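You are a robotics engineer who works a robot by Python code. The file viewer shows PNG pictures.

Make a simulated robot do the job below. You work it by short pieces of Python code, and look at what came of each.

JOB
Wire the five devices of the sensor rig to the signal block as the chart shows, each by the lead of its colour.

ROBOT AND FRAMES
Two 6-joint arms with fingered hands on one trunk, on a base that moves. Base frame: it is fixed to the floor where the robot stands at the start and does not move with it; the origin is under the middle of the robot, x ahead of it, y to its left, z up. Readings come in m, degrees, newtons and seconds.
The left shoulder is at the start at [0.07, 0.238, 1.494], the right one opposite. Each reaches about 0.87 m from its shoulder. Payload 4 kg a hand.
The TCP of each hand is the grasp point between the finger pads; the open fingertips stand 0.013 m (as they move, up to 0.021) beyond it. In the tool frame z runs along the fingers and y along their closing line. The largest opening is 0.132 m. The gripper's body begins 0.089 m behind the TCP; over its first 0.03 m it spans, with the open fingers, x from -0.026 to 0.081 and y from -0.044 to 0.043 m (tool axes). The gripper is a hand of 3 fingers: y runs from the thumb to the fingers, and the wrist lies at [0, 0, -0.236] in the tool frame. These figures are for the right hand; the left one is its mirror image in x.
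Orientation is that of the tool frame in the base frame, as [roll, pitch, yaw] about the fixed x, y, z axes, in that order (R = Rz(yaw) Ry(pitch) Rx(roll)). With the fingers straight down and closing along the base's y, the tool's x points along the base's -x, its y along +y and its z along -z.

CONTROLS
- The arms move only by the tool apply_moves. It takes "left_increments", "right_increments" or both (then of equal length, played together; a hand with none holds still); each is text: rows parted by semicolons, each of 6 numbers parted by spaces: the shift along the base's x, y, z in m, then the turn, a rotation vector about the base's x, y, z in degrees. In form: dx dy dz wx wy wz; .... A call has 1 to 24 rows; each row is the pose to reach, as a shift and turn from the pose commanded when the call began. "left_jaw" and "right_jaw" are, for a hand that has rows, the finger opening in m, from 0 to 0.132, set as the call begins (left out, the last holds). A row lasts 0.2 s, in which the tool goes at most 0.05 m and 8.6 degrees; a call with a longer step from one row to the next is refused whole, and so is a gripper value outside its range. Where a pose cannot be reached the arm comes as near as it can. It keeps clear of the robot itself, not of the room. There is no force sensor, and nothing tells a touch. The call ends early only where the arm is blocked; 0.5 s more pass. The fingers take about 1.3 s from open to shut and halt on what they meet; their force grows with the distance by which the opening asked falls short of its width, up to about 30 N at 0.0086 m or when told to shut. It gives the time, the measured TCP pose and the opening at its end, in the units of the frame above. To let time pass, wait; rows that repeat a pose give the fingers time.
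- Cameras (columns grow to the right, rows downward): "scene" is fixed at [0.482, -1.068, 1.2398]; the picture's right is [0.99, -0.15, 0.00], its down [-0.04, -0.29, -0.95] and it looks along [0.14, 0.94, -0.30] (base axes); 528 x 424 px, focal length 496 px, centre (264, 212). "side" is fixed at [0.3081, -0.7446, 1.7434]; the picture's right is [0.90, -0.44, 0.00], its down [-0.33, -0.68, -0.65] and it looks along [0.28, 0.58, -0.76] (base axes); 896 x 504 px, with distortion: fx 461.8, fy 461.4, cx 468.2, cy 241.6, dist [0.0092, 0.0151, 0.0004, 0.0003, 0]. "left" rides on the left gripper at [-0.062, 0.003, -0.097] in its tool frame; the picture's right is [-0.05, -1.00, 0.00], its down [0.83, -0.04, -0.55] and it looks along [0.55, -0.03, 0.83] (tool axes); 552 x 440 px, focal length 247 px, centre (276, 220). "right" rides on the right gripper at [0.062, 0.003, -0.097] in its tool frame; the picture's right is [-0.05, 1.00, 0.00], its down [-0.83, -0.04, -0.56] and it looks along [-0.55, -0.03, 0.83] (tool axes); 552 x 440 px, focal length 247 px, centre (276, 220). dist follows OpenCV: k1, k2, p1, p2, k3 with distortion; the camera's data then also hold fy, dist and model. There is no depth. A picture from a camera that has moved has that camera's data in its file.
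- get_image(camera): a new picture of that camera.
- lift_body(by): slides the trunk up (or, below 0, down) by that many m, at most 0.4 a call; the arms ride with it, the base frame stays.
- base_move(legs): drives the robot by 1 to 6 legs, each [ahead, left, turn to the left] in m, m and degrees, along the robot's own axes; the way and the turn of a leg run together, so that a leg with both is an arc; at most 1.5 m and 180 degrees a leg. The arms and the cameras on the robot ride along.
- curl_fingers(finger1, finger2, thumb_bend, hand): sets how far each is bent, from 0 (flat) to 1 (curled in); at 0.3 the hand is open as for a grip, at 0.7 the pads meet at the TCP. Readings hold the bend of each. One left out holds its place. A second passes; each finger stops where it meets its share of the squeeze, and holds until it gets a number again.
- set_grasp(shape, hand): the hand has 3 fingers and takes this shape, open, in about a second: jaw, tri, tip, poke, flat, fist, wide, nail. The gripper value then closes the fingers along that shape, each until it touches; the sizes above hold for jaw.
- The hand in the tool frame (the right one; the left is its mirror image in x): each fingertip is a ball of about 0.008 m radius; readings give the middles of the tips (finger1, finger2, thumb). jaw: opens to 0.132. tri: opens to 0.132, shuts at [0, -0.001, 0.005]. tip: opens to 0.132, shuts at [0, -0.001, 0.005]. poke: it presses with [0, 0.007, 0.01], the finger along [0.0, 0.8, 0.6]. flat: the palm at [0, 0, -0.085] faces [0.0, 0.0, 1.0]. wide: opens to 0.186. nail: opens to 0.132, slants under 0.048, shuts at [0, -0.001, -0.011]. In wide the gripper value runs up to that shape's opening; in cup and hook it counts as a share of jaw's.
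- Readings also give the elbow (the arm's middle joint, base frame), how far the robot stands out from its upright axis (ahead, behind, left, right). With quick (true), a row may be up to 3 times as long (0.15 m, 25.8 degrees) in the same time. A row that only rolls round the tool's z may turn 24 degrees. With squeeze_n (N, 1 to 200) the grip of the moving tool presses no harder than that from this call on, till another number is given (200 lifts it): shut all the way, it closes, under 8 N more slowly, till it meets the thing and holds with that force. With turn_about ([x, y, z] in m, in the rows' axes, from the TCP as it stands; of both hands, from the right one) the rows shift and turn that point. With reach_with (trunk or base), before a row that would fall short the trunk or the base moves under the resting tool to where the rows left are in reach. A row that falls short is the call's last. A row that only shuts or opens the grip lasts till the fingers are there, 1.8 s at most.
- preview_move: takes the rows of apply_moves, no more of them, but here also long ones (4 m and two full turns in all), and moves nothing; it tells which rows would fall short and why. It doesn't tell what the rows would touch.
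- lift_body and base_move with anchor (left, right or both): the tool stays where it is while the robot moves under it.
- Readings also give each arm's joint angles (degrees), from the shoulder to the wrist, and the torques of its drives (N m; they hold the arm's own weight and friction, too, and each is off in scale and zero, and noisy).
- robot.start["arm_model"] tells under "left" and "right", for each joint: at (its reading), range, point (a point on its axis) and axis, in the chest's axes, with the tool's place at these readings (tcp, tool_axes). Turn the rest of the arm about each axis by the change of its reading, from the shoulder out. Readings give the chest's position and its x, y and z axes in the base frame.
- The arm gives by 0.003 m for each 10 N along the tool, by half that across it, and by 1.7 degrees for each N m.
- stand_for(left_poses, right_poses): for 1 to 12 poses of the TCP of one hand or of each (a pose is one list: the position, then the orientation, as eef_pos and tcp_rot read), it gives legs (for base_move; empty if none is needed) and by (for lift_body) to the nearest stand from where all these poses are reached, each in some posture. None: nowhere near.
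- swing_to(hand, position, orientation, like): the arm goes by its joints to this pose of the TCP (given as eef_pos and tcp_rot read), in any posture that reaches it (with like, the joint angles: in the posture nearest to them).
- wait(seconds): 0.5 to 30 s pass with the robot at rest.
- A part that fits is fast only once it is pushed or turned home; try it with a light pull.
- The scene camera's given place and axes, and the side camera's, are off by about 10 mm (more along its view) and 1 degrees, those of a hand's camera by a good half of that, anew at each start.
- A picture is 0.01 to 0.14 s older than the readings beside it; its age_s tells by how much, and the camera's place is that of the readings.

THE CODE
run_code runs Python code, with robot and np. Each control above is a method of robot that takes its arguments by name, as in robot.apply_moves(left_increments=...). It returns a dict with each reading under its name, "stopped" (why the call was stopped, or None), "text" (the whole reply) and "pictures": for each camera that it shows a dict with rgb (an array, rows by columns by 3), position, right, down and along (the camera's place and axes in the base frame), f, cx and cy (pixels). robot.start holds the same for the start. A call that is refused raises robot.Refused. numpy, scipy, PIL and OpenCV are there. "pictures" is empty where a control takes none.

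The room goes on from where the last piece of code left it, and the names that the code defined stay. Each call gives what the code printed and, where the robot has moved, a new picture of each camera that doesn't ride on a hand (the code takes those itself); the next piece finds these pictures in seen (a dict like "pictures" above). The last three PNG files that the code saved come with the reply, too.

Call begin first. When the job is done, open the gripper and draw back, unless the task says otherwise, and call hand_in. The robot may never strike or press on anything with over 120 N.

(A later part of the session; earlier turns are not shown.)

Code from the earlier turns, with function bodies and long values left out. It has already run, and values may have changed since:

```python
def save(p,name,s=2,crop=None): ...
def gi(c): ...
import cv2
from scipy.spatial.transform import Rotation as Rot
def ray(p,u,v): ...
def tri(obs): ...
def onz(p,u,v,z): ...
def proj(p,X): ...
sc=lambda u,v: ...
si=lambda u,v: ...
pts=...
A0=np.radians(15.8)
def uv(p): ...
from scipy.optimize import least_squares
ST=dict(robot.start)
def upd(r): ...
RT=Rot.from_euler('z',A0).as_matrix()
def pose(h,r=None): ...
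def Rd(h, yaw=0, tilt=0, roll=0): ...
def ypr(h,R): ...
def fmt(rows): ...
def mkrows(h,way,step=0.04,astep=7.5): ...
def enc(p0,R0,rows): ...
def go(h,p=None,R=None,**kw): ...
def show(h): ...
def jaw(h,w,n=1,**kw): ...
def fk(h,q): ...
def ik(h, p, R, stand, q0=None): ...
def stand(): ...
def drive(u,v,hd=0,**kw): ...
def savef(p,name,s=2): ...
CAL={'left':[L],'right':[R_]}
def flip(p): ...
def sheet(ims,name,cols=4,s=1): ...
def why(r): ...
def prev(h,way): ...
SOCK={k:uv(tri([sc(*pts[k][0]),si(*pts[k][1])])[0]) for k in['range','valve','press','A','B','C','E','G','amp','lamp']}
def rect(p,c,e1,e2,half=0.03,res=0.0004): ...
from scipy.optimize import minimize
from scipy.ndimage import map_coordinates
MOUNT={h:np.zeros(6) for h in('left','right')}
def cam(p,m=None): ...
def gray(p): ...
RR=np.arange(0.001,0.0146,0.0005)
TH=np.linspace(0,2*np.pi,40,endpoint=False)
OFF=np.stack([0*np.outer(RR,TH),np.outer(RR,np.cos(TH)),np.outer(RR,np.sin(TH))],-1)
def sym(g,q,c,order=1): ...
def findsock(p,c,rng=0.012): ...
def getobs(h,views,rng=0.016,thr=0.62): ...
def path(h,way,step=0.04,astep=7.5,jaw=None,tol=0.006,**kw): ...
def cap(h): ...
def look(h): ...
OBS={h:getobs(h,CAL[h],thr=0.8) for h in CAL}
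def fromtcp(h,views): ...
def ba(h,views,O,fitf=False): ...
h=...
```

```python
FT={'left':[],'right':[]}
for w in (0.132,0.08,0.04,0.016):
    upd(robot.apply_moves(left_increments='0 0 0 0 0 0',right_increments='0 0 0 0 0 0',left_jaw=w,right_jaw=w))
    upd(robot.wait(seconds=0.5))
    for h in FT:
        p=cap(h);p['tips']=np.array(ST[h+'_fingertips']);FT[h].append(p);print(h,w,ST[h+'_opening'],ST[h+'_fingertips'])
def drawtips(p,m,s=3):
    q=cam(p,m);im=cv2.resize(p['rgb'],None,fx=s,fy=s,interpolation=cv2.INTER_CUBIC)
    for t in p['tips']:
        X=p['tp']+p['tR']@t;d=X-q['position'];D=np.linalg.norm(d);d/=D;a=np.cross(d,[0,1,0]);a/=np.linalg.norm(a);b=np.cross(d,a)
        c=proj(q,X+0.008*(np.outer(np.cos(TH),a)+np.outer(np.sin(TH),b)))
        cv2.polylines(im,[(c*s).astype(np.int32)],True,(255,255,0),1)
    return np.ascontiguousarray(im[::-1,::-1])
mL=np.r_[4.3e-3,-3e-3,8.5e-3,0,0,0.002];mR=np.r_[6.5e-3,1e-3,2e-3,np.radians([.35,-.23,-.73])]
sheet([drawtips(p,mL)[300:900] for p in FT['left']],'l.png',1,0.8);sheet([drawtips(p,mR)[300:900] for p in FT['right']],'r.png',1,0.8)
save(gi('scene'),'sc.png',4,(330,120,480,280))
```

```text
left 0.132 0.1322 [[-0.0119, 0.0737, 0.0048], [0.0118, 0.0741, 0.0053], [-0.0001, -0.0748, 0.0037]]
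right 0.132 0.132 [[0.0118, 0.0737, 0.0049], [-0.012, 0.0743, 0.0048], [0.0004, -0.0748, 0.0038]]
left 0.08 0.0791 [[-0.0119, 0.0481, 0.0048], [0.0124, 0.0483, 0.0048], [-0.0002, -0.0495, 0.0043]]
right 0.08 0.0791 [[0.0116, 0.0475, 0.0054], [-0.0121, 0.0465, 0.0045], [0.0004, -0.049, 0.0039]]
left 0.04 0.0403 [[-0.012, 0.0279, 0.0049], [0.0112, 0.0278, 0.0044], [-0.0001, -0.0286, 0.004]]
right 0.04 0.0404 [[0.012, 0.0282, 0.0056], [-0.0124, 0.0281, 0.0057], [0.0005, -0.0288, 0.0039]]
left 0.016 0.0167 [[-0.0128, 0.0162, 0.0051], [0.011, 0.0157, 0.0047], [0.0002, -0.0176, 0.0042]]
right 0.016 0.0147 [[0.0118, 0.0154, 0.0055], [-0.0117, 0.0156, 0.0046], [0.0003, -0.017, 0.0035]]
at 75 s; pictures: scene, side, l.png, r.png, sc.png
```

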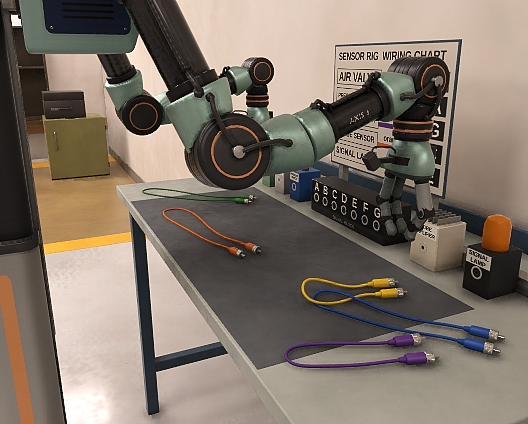

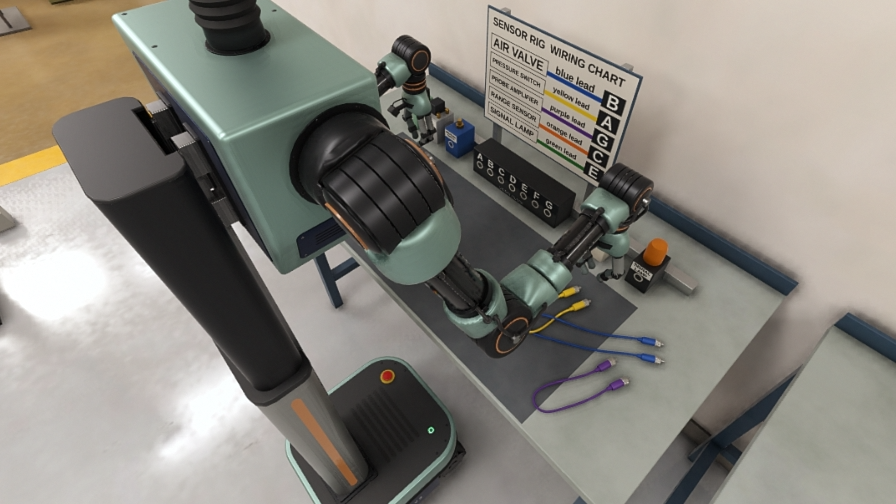

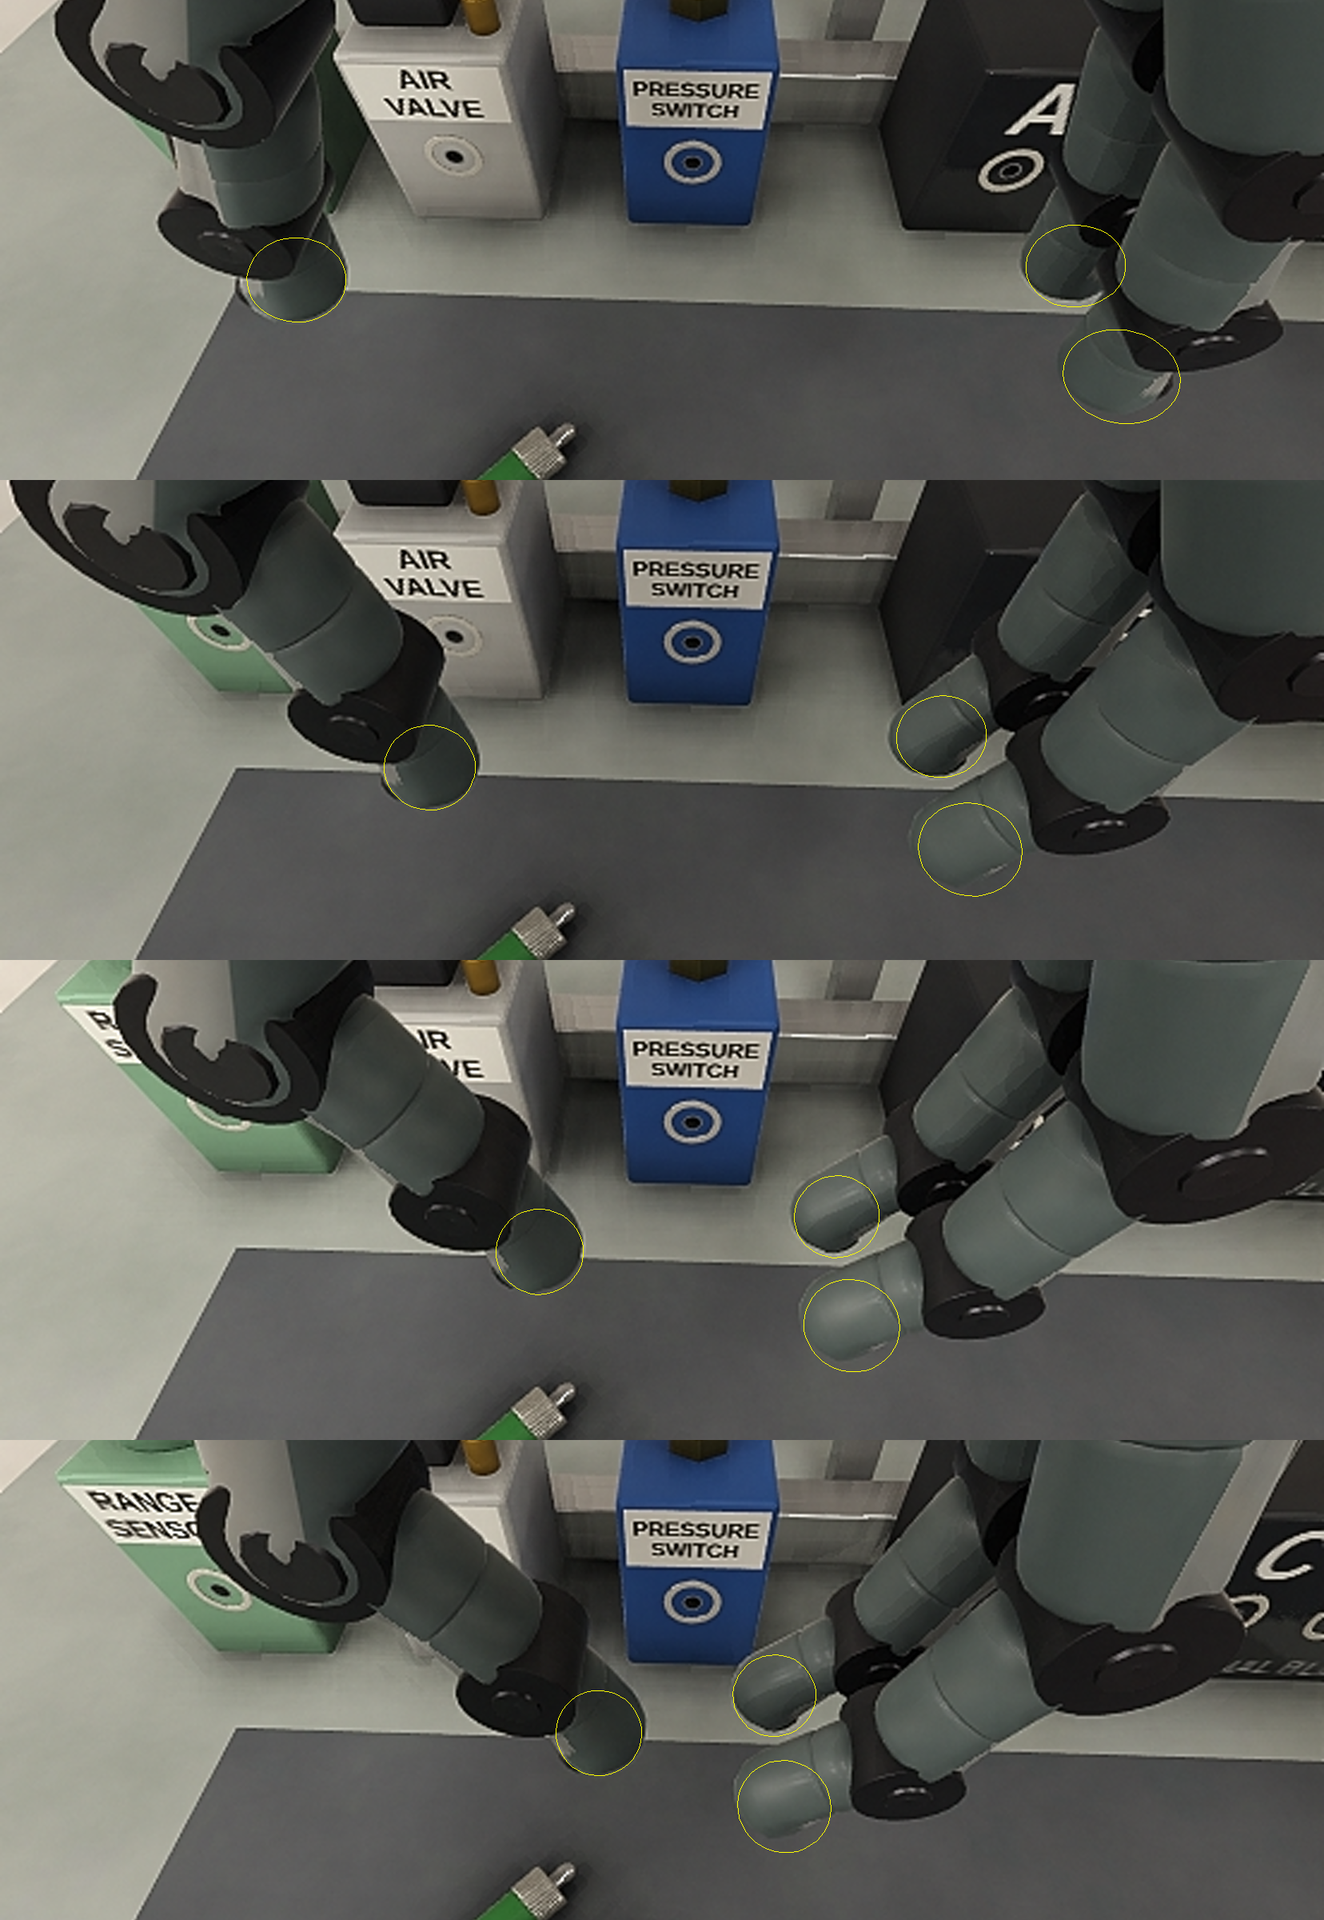

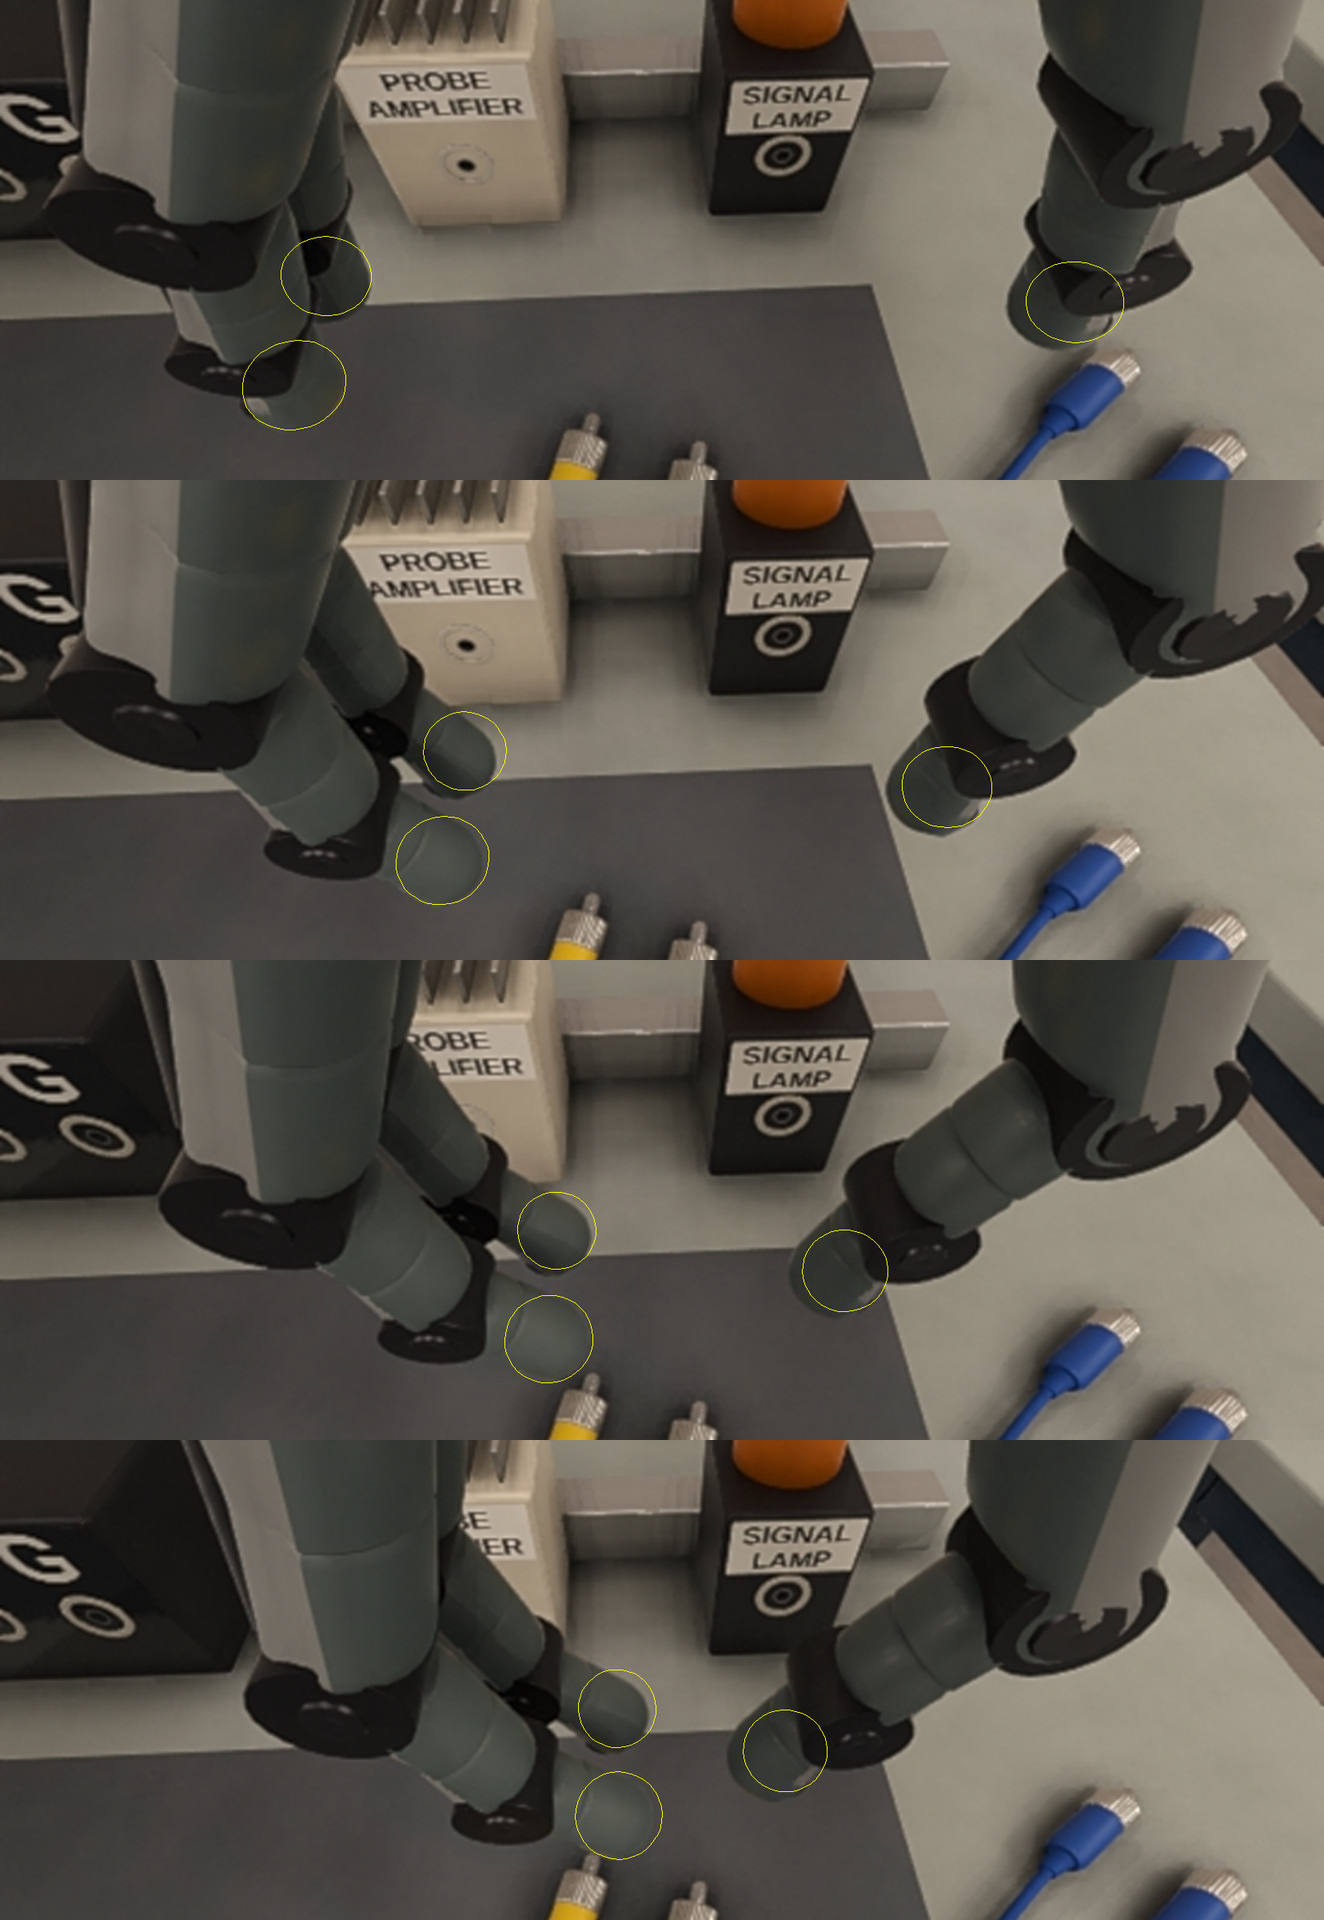

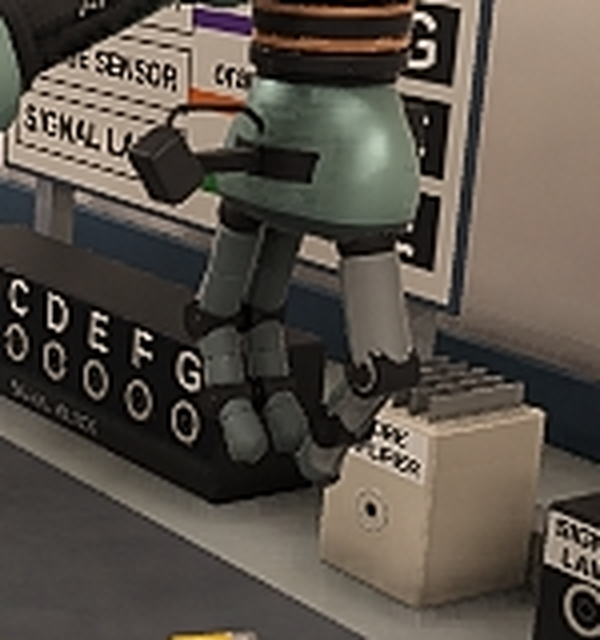

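```python
TB={h:fromtcp(h,CAL[h])[1:] for h in CAL}
def fuse(p):
    # mean of the tool reading and the camera reading
    if p.get('fused'): return p
    t,B=TB[p['h']];Bc=np.stack([p['right'],p['down'],p['along']],1);U,_,V=np.linalg.svd(Bc);Bc=U@V
    Rt=Rot.from_matrix([p['tR'],Bc@B.T]).mean().as_matrix()
    tp=(p['tp']+p['position']-Rt@t)/2
    q=dict(p);q['tp'],q['tR']=tp,Rt;q['position']=tp+Rt@t;q['right'],q['down'],q['along']=(Rt@B).T;q['fused']=True;return q
CF={h:[fuse(p) for p in CAL[h]] for h in CAL}
MOUNT['left']=mL;MOUNT['right']=mR
ZT=0.847
def edgept(g,q,c,d,n,w=0.008):
    s=np.arange(-w,w,0.0002);X=c+s[:,None,None]*n+np.linspace(-.002,.002,5)[None,:,None]*d;m=proj(q,X)
    I=map_coordinates(g,[m[...,1]-.5,m[...,0]-.5],order=1,cval=np.nan).mean(1)
    if np.isnan(I).any(): return None
    lo,hi=I[:10].mean(),I[-10:].mean()
    if hi-lo<35 or I[:10].std()>5 or I[-10:].std()>6: return None
    gr=np.clip(np.gradient(I),0,None)**2;return c+n*(gr@s/gr.sum())
def corner(p,c,sg):
    q=cam(p);g=gray(p);ls=[]
    for d,n in(((0,-sg,0),(1,0,0)),((-1,0,0),(0,sg,0))):
        d=np.array(d,float);n=np.array(n,float)
        E=[edgept(g,q,c+d*t,d,n,0.012) for t in np.arange(0.014,0.05,0.004)]
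        if any(e is None for e in E): return None
        E=np.array(E)[:,:2];m=E.mean(0);w=np.linalg.svd(E-m)[2][1]
        if np.abs((E-m)@w).max()>0.0005: return None
        ls.append((w,w@m))
    X=np.r_[np.linalg.solve([l[0] for l in ls],[l[1] for l in ls]),c[2]];return X,proj(q,X)
cL=onz(cam(CF['left'][4]),552-234/.9,440-(617-396)/.9,ZT);cR=onz(cam(CF['right'][2]),552-(1358-994)/.9,440-208/.9,ZT);print(cL,cR)
MC={}
for h,c,sg in(('left',cL,1),('right',cR,-1)):
    MC[h]=[]
    for i,p in enumerate(CF[h]):
        r=corner(p,c,sg)
        if r: MC[h].append((i,'mat'+h,r[1],1,r[0]));print(h,i,r)
for k,v in dict(range=.238,valve=.1434,press=.0487,A=-.075,B=-.116,C=-.157,D=-.199,E=-.24,F=-.282,G=-.324,amp=-.468,lamp=-.599).items(): SOCK[k]=np.array([0.792-v*0.012,v,0.89])
OBS={h:getobs(h,CF[h],rng=0.008,thr=0.8) for h in CF}
def ba2():
    hs=['left','right'];devs=['range','valve','press','amp','lamp'];nv=[len(CF[h]) for h in hs]
    def un(x):
        u0,sl,z,vA,dv,zt=x[12:18];S={k:x[18+i] for i,k in enumerate(devs)}
        S.update({k:vA-dv*i for i,k in enumerate('ABCDEFG')});S={k:np.array([u0+sl*v,v,z]) for k,v in S.items()}
        S['matleft']=np.r_[x[23:25],zt];S['matright']=np.r_[x[25:27],zt];return S
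    def f(x,ret=False):
        S=un(x);r=[];j=27
        for a,h in enumerate(hs):
            cs=[]
            for p in CF[h]:
                e=x[j:j+6];j+=6;q=dict(p);Re=Rot.from_rotvec(e[3:]*1.5e-3).as_matrix()
                q['position']=p['tp']+e[:3]*0.45e-3+Re@(p['position']-p['tp'])
                for k in('right','down','along'): q[k]=Re@p[k]
                cs.append(cam(q,x[6*a:6*a+6]))
            r+=[(proj(cs[o[0]],S[o[1]])-o[2])/0.2 for o in OBS[h]+MC[h]]
        if ret: return np.array(r)*0.2
        return np.r_[np.ravel(r),x[27:],x[0:3]/.006,x[3:6]/.01,x[6:9]/.006,x[9:12]/.01]
    x0=np.r_[MOUNT['left'],MOUNT['right'],.792,-.012,.89,-.075,.0415,ZT,[SOCK[k][1] for k in devs],cL[:2],cR[:2],np.zeros(6*sum(nv))]
    s=least_squares(f,x0,loss='soft_l1',f_scale=2,x_scale='jac');sd=np.sqrt(np.diag(np.linalg.inv(s.jac.T@s.jac)))
    print('rms',f(s.x,1).std(0),'pose adj',s.x[27:].reshape(-1,6).std(0));print(s.x[:27]);print(sd[:27])
    return s.x,un(s.x)
xx,SS=ba2();print(SS)
```

```text
[0.7503 0.2394 0.847 ] [ 0.7628 -0.6387  0.847 ]
left 0 (array([0.7506, 0.2411, 0.847 ]), array([436.6522, 177.7019]))
left 2 (array([0.7525, 0.2421, 0.847 ]), array([412.878 , 203.4509]))
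left 3 (array([0.7516, 0.2383, 0.847 ]), array([330.2447, 166.6315]))
left 4 (array([0.7509, 0.2388, 0.847 ]), array([291.2222, 195.1156]))
left 5 (array([0.7523, 0.2435, 0.847 ]), array([340.6848, 204.0583]))
left 10 (array([0.7537, 0.2439, 0.847 ]), array([451.381 , 152.8024]))
left 11 (array([0.7506, 0.2435, 0.847 ]), array([347.0322, 246.4186]))
right 0 (array([ 0.7627, -0.6402,  0.847 ]), array([224.8202, 190.5416]))
right 1 (array([ 0.762 , -0.6408,  0.847 ]), array([192.9615, 235.8603]))
right 2 (array([ 0.7625, -0.6403,  0.847 ]), array([145.5754, 208.6929]))
right 3 (array([ 0.7629, -0.6398,  0.847 ]), array([191.2599, 162.0033]))
right 6 (array([ 0.763 , -0.6405,  0.847 ]), array([247.1984, 205.6657]))
right 7 (array([ 0.7631, -0.6419,  0.847 ]), array([206.2188, 225.5131]))
right 10 (array([ 0.7642, -0.6416,  0.847 ]), array([195.6786, 154.3256]))
right 11 (array([ 0.7632, -0.6398,  0.847 ]), array([188.2779, 221.6794]))
rms [0.049 0.049] pose adj [0.6409 0.9986 0.5947 0.2767 0.2859 0.3276]
[ 0.0046 -0.004   0.0094  0.0019 -0.0022  0.0021  0.0063  0.0011  0.0019  0.0063 -0.0068 -0.0139  0.7912 -0.0147  0.8893 -0.0746  0.042   0.8494  0.239
  0.1441  0.0493 -0.4704 -0.6001  0.7484  0.2384  0.7614 -0.6407]
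[0.0006 0.0007 0.0005 0.0018 0.0014 0.0009 0.001  0.0008 0.0006 0.0021 0.0025 0.0011 0.0004 0.0009 0.0007 0.0005 0.0001 0.0007 0.0006 0.0005 0.0005 0.0005
 0.0006 0.0005 0.0006 0.0006 0.0007]
{'range': array([0.7877, 0.239 , 0.8893]), 'valve': array([0.7891, 0.1441, 0.8893]), 'press': array([0.7905, 0.0493, 0.8893]), 'amp': array([ 0.7981, -0.4704,  0.8893]), 'lamp': array([ 0.8   , -0.6001,  0.8893]), 'A': array([ 0.7923, -0.0746,  0.8893]), 'B': array([ 0.7929, -0.1166,  0.8893]), 'C': array([ 0.7935, -0.1585,  0.8893]), 'D': array([ 0.7941, -0.2005,  0.8893]), 'E': array([ 0.7947, -0.2425,  0.8893]), 'F': array([ 0.7954, -0.2845,  0.8893]), 'G': array([ 0.796 , -0.3264,  0.8893]), 'matleft': array([0.7484, 0.2384, 0.8494]), 'matright': array([ 0.7614, -0.6407,  0.8494])}
at 75 s; pictures: none, as the robot has not moved
```

```python
MOUNT['left']=xx[:6];MOUNT['right']=xx[6:12]
dA=np.arctan(0.0147);Q=Rot.from_euler('z',-dA).as_matrix()
A0=A0+dA;RT=Rot.from_euler('z',A0).as_matrix()
SOCK={k:Q@v for k,v in SS.items() if not k.startswith('mat')};MAT={k:Q@v for k,v in SS.items() if k.startswith('mat')};ZT=0.8494
for h in CF:
    for p in CF[h]:
        for k in('position','right','down','along','tp','tR'): p[k]=Q@p[k]
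print(SOCK)
def look(h): upd(robot.wait(seconds=0.5));return fuse(cap(h))
drive(0.19,-0.36,0)
h='right';jaw(h,0.10)
V=[]
for p,y,t in [((0.62,-0.58,0.96),0,0),((0.60,-0.62,0.92),0,0),((0.66,-0.72,0.91),0,0),((0.66,-0.72,0.92),-60,0),((0.66,-0.70,0.92),50,0)]:
    go(h,p,Rd(h,y,t));V.append(look(h))
go(h,(0.66,-0.66,0.97),Rd(h))
sheet([flip(p) for p in V[:2]],'r.png',1,2)
def top(p,c,half=0.06,res=0.0002): return rect(cam(p),c,(0,-1,0),(-1,0,0),half,res)
sheet([flip(p) for p in V[2:]],'r2.png',3,1.2)
print(stand())
```

```text
{'range': array([0.7911, 0.2274, 0.8893]), 'valve': array([0.7911, 0.1325, 0.8893]), 'press': array([0.7911, 0.0376, 0.8893]), 'amp': array([ 0.7911, -0.482 ,  0.8893]), 'lamp': array([ 0.7911, -0.6118,  0.8893]), 'A': array([ 0.7911, -0.0862,  0.8893]), 'B': array([ 0.7911, -0.1282,  0.8893]), 'C': array([ 0.7911, -0.1702,  0.8893]), 'D': array([ 0.7911, -0.2122,  0.8893]), 'E': array([ 0.7911, -0.2541,  0.8893]), 'F': array([ 0.7911, -0.2961,  0.8893]), 'G': array([ 0.7911, -0.3381,  0.8893])}
stand [ 0.1904 -0.3597 -0.0422  1.4138]
(np.float64(0.19029510843047304), np.float64(-0.35956065094422457), np.float64(-0.04218729958635237), 1.413)
at 91 s; pictures: scene, side, r.png, r2.png
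```

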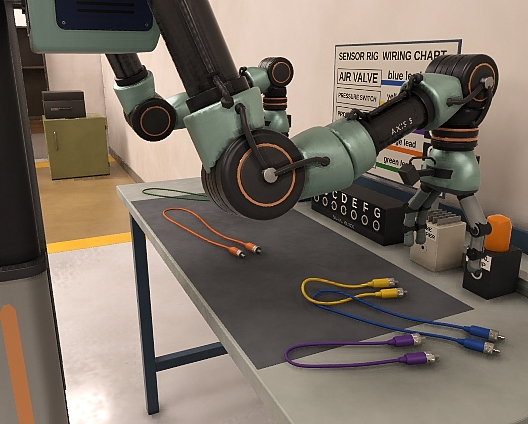

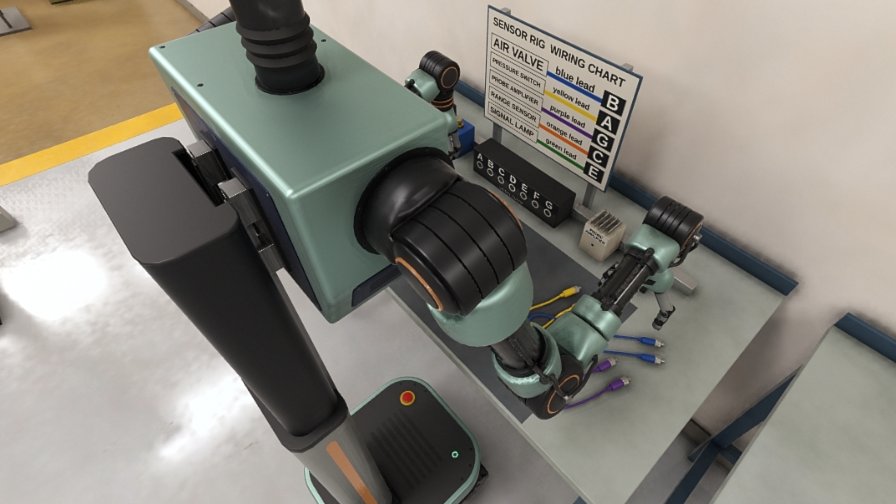

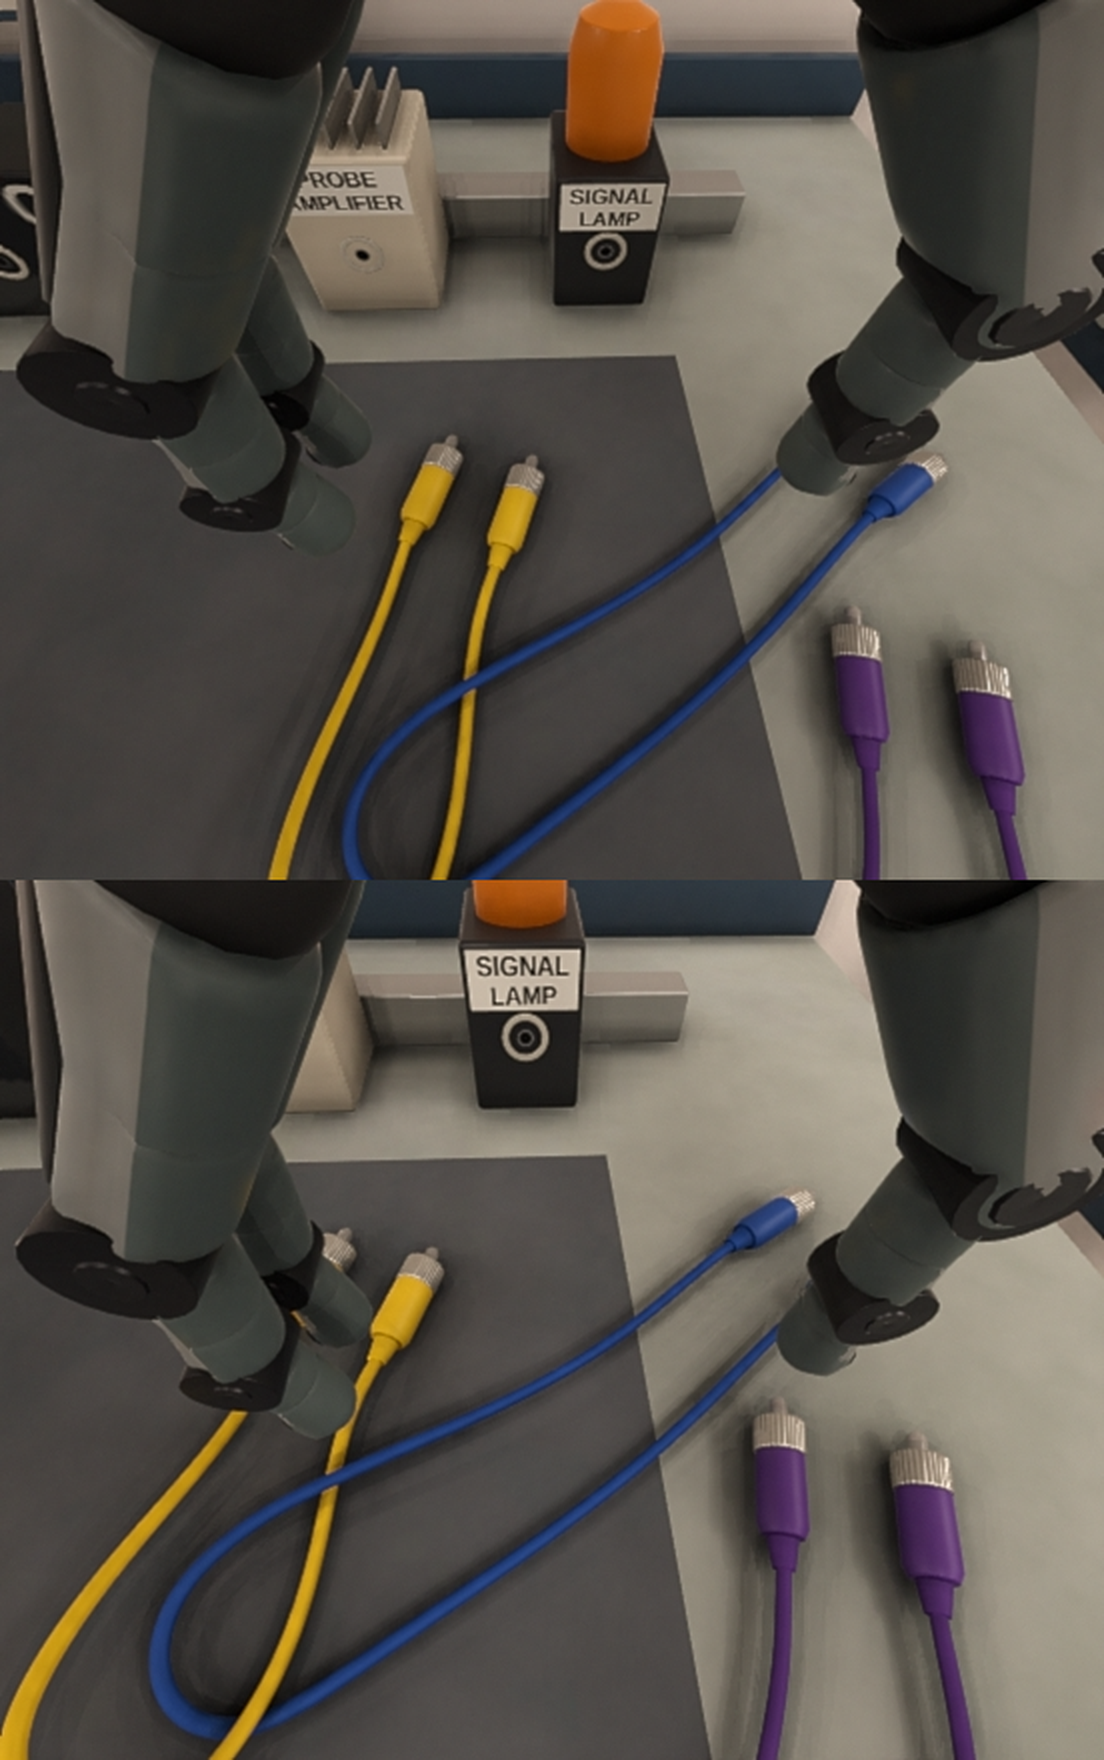

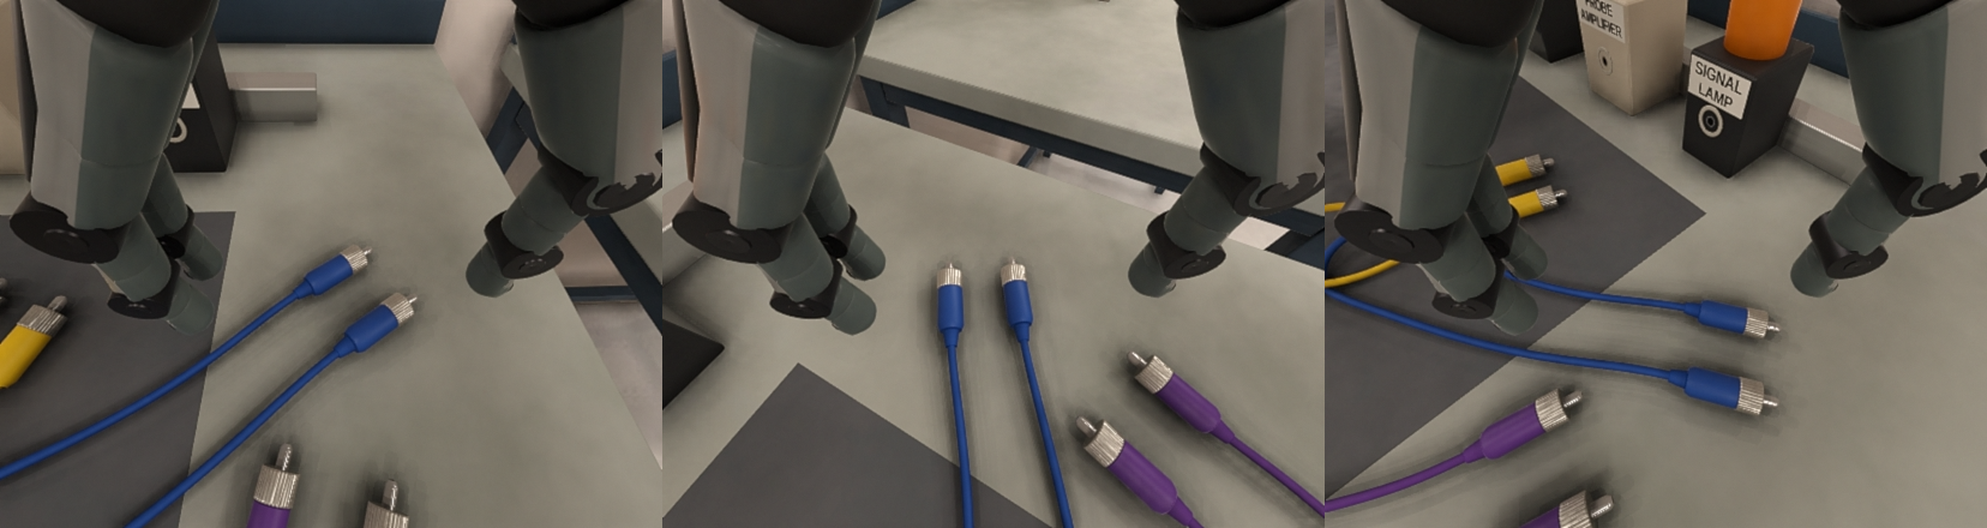

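```python
import time
def px(u,v,s,ox=0,oy=0): return 552-(u-ox)/s,440-(v-oy)/s
# blue 2 pin tip in three views
obs=[(cam(V[2]),*px(417,296,1.2)),(cam(V[3]),*px(1011,257,1.2,662.4)),(cam(V[4]),*px(1779,403,1.2,1324.8))]
print(tri(obs))
def rectp(p,c,yaw,hl=0.045,hw=0.025,res=0.0001):
    a=np.radians(yaw);e=np.array([np.cos(a),np.sin(a),0]);n=np.array([np.sin(a),-np.cos(a),0])
    A_,B_=np.meshgrid(np.arange(-hl,hl,res),np.arange(-hw,hw,res));X=np.array(c)+A_[...,None]*e+B_[...,None]*n
    m=proj(cam(p),X).astype(np.float32);im=cv2.remap(p['rgb'],m[...,0]-.5,m[...,1]-.5,cv2.INTER_CUBIC)
    for t in np.arange(-0.04,0.041,0.01):
        x=int((t+hl)/res);cv2.line(im,(x,0),(x,25),(255,255,0),1)
    cv2.line(im,(0,int(hw/res)),(40,int(hw/res)),(255,255,0),1);cv2.line(im,(im.shape[1]-40,int(hw/res)),(im.shape[1],int(hw/res)),(255,255,0),1)
    return im
c=onz(cam(V[4]),*px(1722,390,1.2,1324.8),ZT+0.008);c2=onz(cam(V[3]),*px(1110,447,1.2,662.4),ZT+0.008);print(c,c2)
sheet([rectp(V[2],c,-55),rectp(V[3],c,-55),rectp(V[4],c,-55),rectp(V[1],c2-[0.012,0,0],-12),rectp(V[3],c2-[0.012,0,0],-12),rectp(V[0],c2-[0.012,0,0],-12)],'r.png',2,1)
```

```text
(array([ 0.677 , -0.7653,  0.8572]), array([0.0002, 0.0006, 0.0005]))
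[ 0.6604 -0.7419  0.8574] [ 0.5912 -0.6913  0.8574]
at 91 s; pictures: r.png
```

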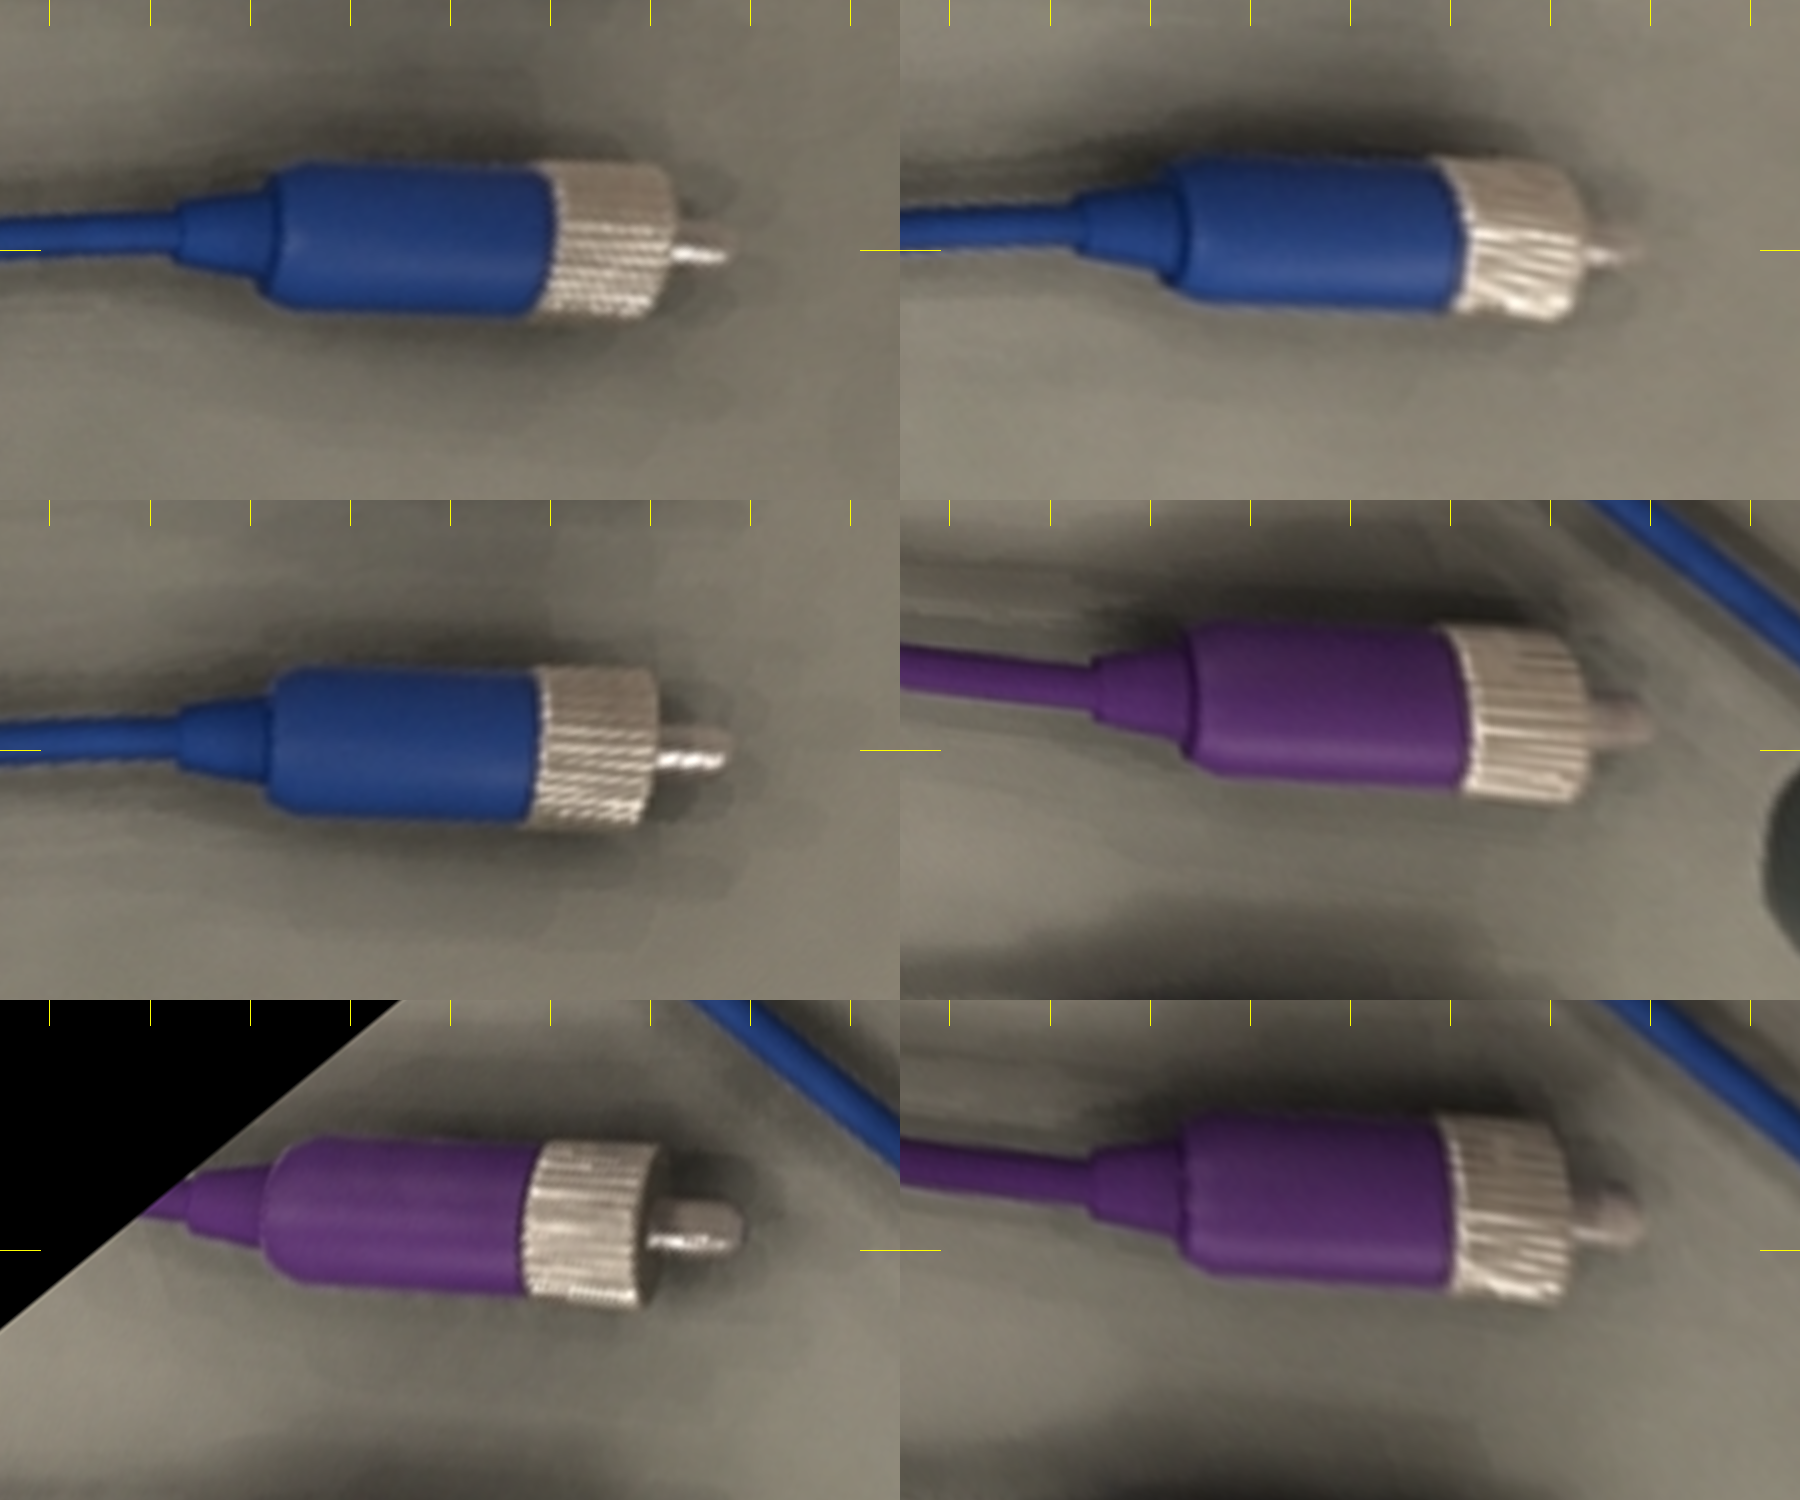

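```python
from scipy.ndimage import gaussian_filter
def axis(yaw,pitch=0):
    a,b=np.radians(yaw),np.radians(pitch);return np.array([np.cos(a)*np.cos(b),np.sin(a)*np.cos(b),np.sin(b)])
def model(N,e,C,parts='bnapr'):
    # N nut face centre, e axis toward pin, C camera; returns list of 3D polylines
    w=C-N;w=w-(w@e)*e;D=np.linalg.norm(w);w/=D;n=np.cross(e,w);L=[]
    def side(s0,s1,r0,r1,k):
        s=np.linspace(s0,s1,k)[:,None]*1e-3;r=np.linspace(r0,r1,k)[:,None]*1e-3
        for sg in(1,-1): L.append(N+s*e+r*(sg*n*np.sqrt(1-(r/D)**2)+w*r/D))
    def arc(s,r,k=14):
        t=np.radians(np.linspace(-75,75,k))[:,None];L.append(N+s*1e-3*e+r*1e-3*(np.cos(t)*w+np.sin(t)*n))
    if 'b' in parts: side(-34,-13,7.4,7.4,16)
    if 'n' in parts: side(-11,-1,7.9,7.9,8)
    if 'a' in parts: arc(-12,7.9);arc(-0.3,7.7)
    if 'r' in parts: side(-46,-40,3.1,3.9,5)
    if 'p' in parts:
        c=N+0.0063*e;d=c-C;d/=np.linalg.norm(d);f=e-(e@d)*d;f/=np.linalg.norm(f);t=np.radians(np.linspace(-90,90,9))[:,None]
        L.append(c+0.0027*(np.cos(t)*f+np.sin(t)*n))
    return L
def grads(p,sig):
    k='gr%g'%sig
    if k not in p:
        a=np.sqrt(p['rgb'].astype(float)+4);lum=a.mean(2,keepdims=True);a=np.concatenate([lum*0.8,(a-lum)*1.3],2)
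        p[k]=np.concatenate([gaussian_filter(a,(sig,sig,0),order=(0,1,0)),gaussian_filter(a,(sig,sig,0),order=(1,0,0))],2).astype(np.float32)*sig
    return p[k]
def escore(p,q,N,e,sig,parts):
    G=grads(p,sig);M=[];T=[]
    for l in model(N,e,q['position'],parts):
        m=proj(q,l);M.append(m);T.append(np.gradient(m,axis=0))
    M=np.vstack(M);T=np.vstack(T);T/=np.linalg.norm(T,axis=1,keepdims=True)
    x=np.clip(M[:,0]-.5,0,550.99);y=np.clip(M[:,1]-.5,0,438.99);i=y.astype(int);j=x.astype(int);fx=(x-j)[:,None];fy=(y-i)[:,None]
    g=(G[i,j]*(1-fx)+G[i,j+1]*fx)*(1-fy)+(G[i+1,j]*(1-fx)+G[i+1,j+1]*fx)*fy
    v=np.linalg.norm(g[:,:4]*T[:,1:2]-g[:,4:]*T[:,0:1],axis=1)
    return np.mean(v/(1+v/1.5))
ZP=ZT+0.008
def fitplug(ps,N0,yaw0,rng=0.008,arng=12,parts='bnapr'):
    qs=[cam(p) for p in ps]
    f=lambda x,s:-sum(escore(p,q,np.r_[N0[:2]+x[:2]*1e-3,ZP],axis(yaw0+x[2]),s,parts) for p,q in zip(ps,qs))/len(ps)
    g=np.arange(-rng*1e3,rng*1e3+.1,2)
    c=sorted([(f(np.array([a,b,y]),1.5),a,b,y) for a in g for b in g for y in np.arange(-arng,arng+.1,6)])[:4];best=None
    for cc in c:
        x=np.array(cc[1:])
        for s in(1.5,0.8): r=minimize(f,x,args=(s,),method='Nelder-Mead',options=dict(initial_simplex=x+np.vstack([np.zeros(3),np.diag([.7,.7,2])]),xatol=.03,fatol=1e-4));x=r.x
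        if best is None or r.fun<best.fun: best=r
    x=best.x;return np.r_[N0[:2]+x[:2]*1e-3,ZP],yaw0+x[2],-best.fun
def overlay(p,items,c=None,half=70,s=5,socks=()):
    q=cam(p);im=cv2.resize(p['rgb'],None,fx=s,fy=s,interpolation=cv2.INTER_CUBIC)
    for N,e in items:
        for l in model(N,e,q['position']):
            for m in proj(q,l): cv2.circle(im,tuple(int(v) for v in m*s),1,(255,0,0),-1)
    for X in socks:
        for r in(0.0035,0.0125):
            for m in proj(q,X+r*np.stack([0*TH,np.cos(TH),np.sin(TH)],1))[::2]: cv2.circle(im,tuple(int(v) for v in m*s),1,(0,255,255),-1)
    if c is None: c=proj(q,items[0][0]-0.012*items[0][1])
    M=np.float32([[1,0,half*s-c[0]*s],[0,1,half*s-c[1]*s]]);im=cv2.warpAffine(im,M,(2*half*s,2*half*s),flags=cv2.INTER_NEAREST)
    return np.ascontiguousarray(im[::-1,::-1])
def ortho(p,u0=0.36,u1=0.82,v0=-0.8,v1=0.45,res=0.001,z=None):
    q=cam(p) if p['h'] in MOUNT else p
    U,Vv=np.meshgrid(np.arange(u1,u0,-res),np.arange(v1,v0,-res),indexing='ij');X=np.stack([U,Vv,0*U+(z or ZP)],-1)
    m=proj(q,X).astype(np.float32);m[(X-q['position'])@q['along']<0.02]=-99
    im=cv2.remap(p['rgb'],m[...,0]-.5,m[...,1]-.5,cv2.INTER_CUBIC)
    st=0.05 if res<0.0009 else 0.1
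    for u in np.arange(np.ceil(u0/st)*st,u1,st):
        for v in np.arange(np.ceil(v0/st)*st,v1,st): cv2.drawMarker(im,(int((v1-v)/res),int((u1-u)/res)),(255,255,255),cv2.MARKER_CROSS,7,1)
        cv2.putText(im,'%.2f'%u,(0,int((u1-u)/res)),0,0.45,(0,255,255),1)
    for v in np.arange(np.ceil(v0/st)*st,v1,st): cv2.putText(im,'%.2f'%v,(int((v1-v)/res)-18,im.shape[0]-4),0,0.45,(0,255,255),1)
    return im
go('right',(0.68,-0.63,0.97),Rd('right'))
drive(0.19,-0.20,0)
h='left';go(h,(0.63,0.10,0.93),Rd(h,-35),jaw=0.10);G1=look(h)
save(ortho(G1,0.55,0.8,-0.05,0.25,0.0004),'l.png',1);save(flip(G1),'l2.png')
```

```text
stand [ 0.1927 -0.1991 -0.2422  1.4141]
at 96 s; pictures: scene, side, l.png, l2.png
```

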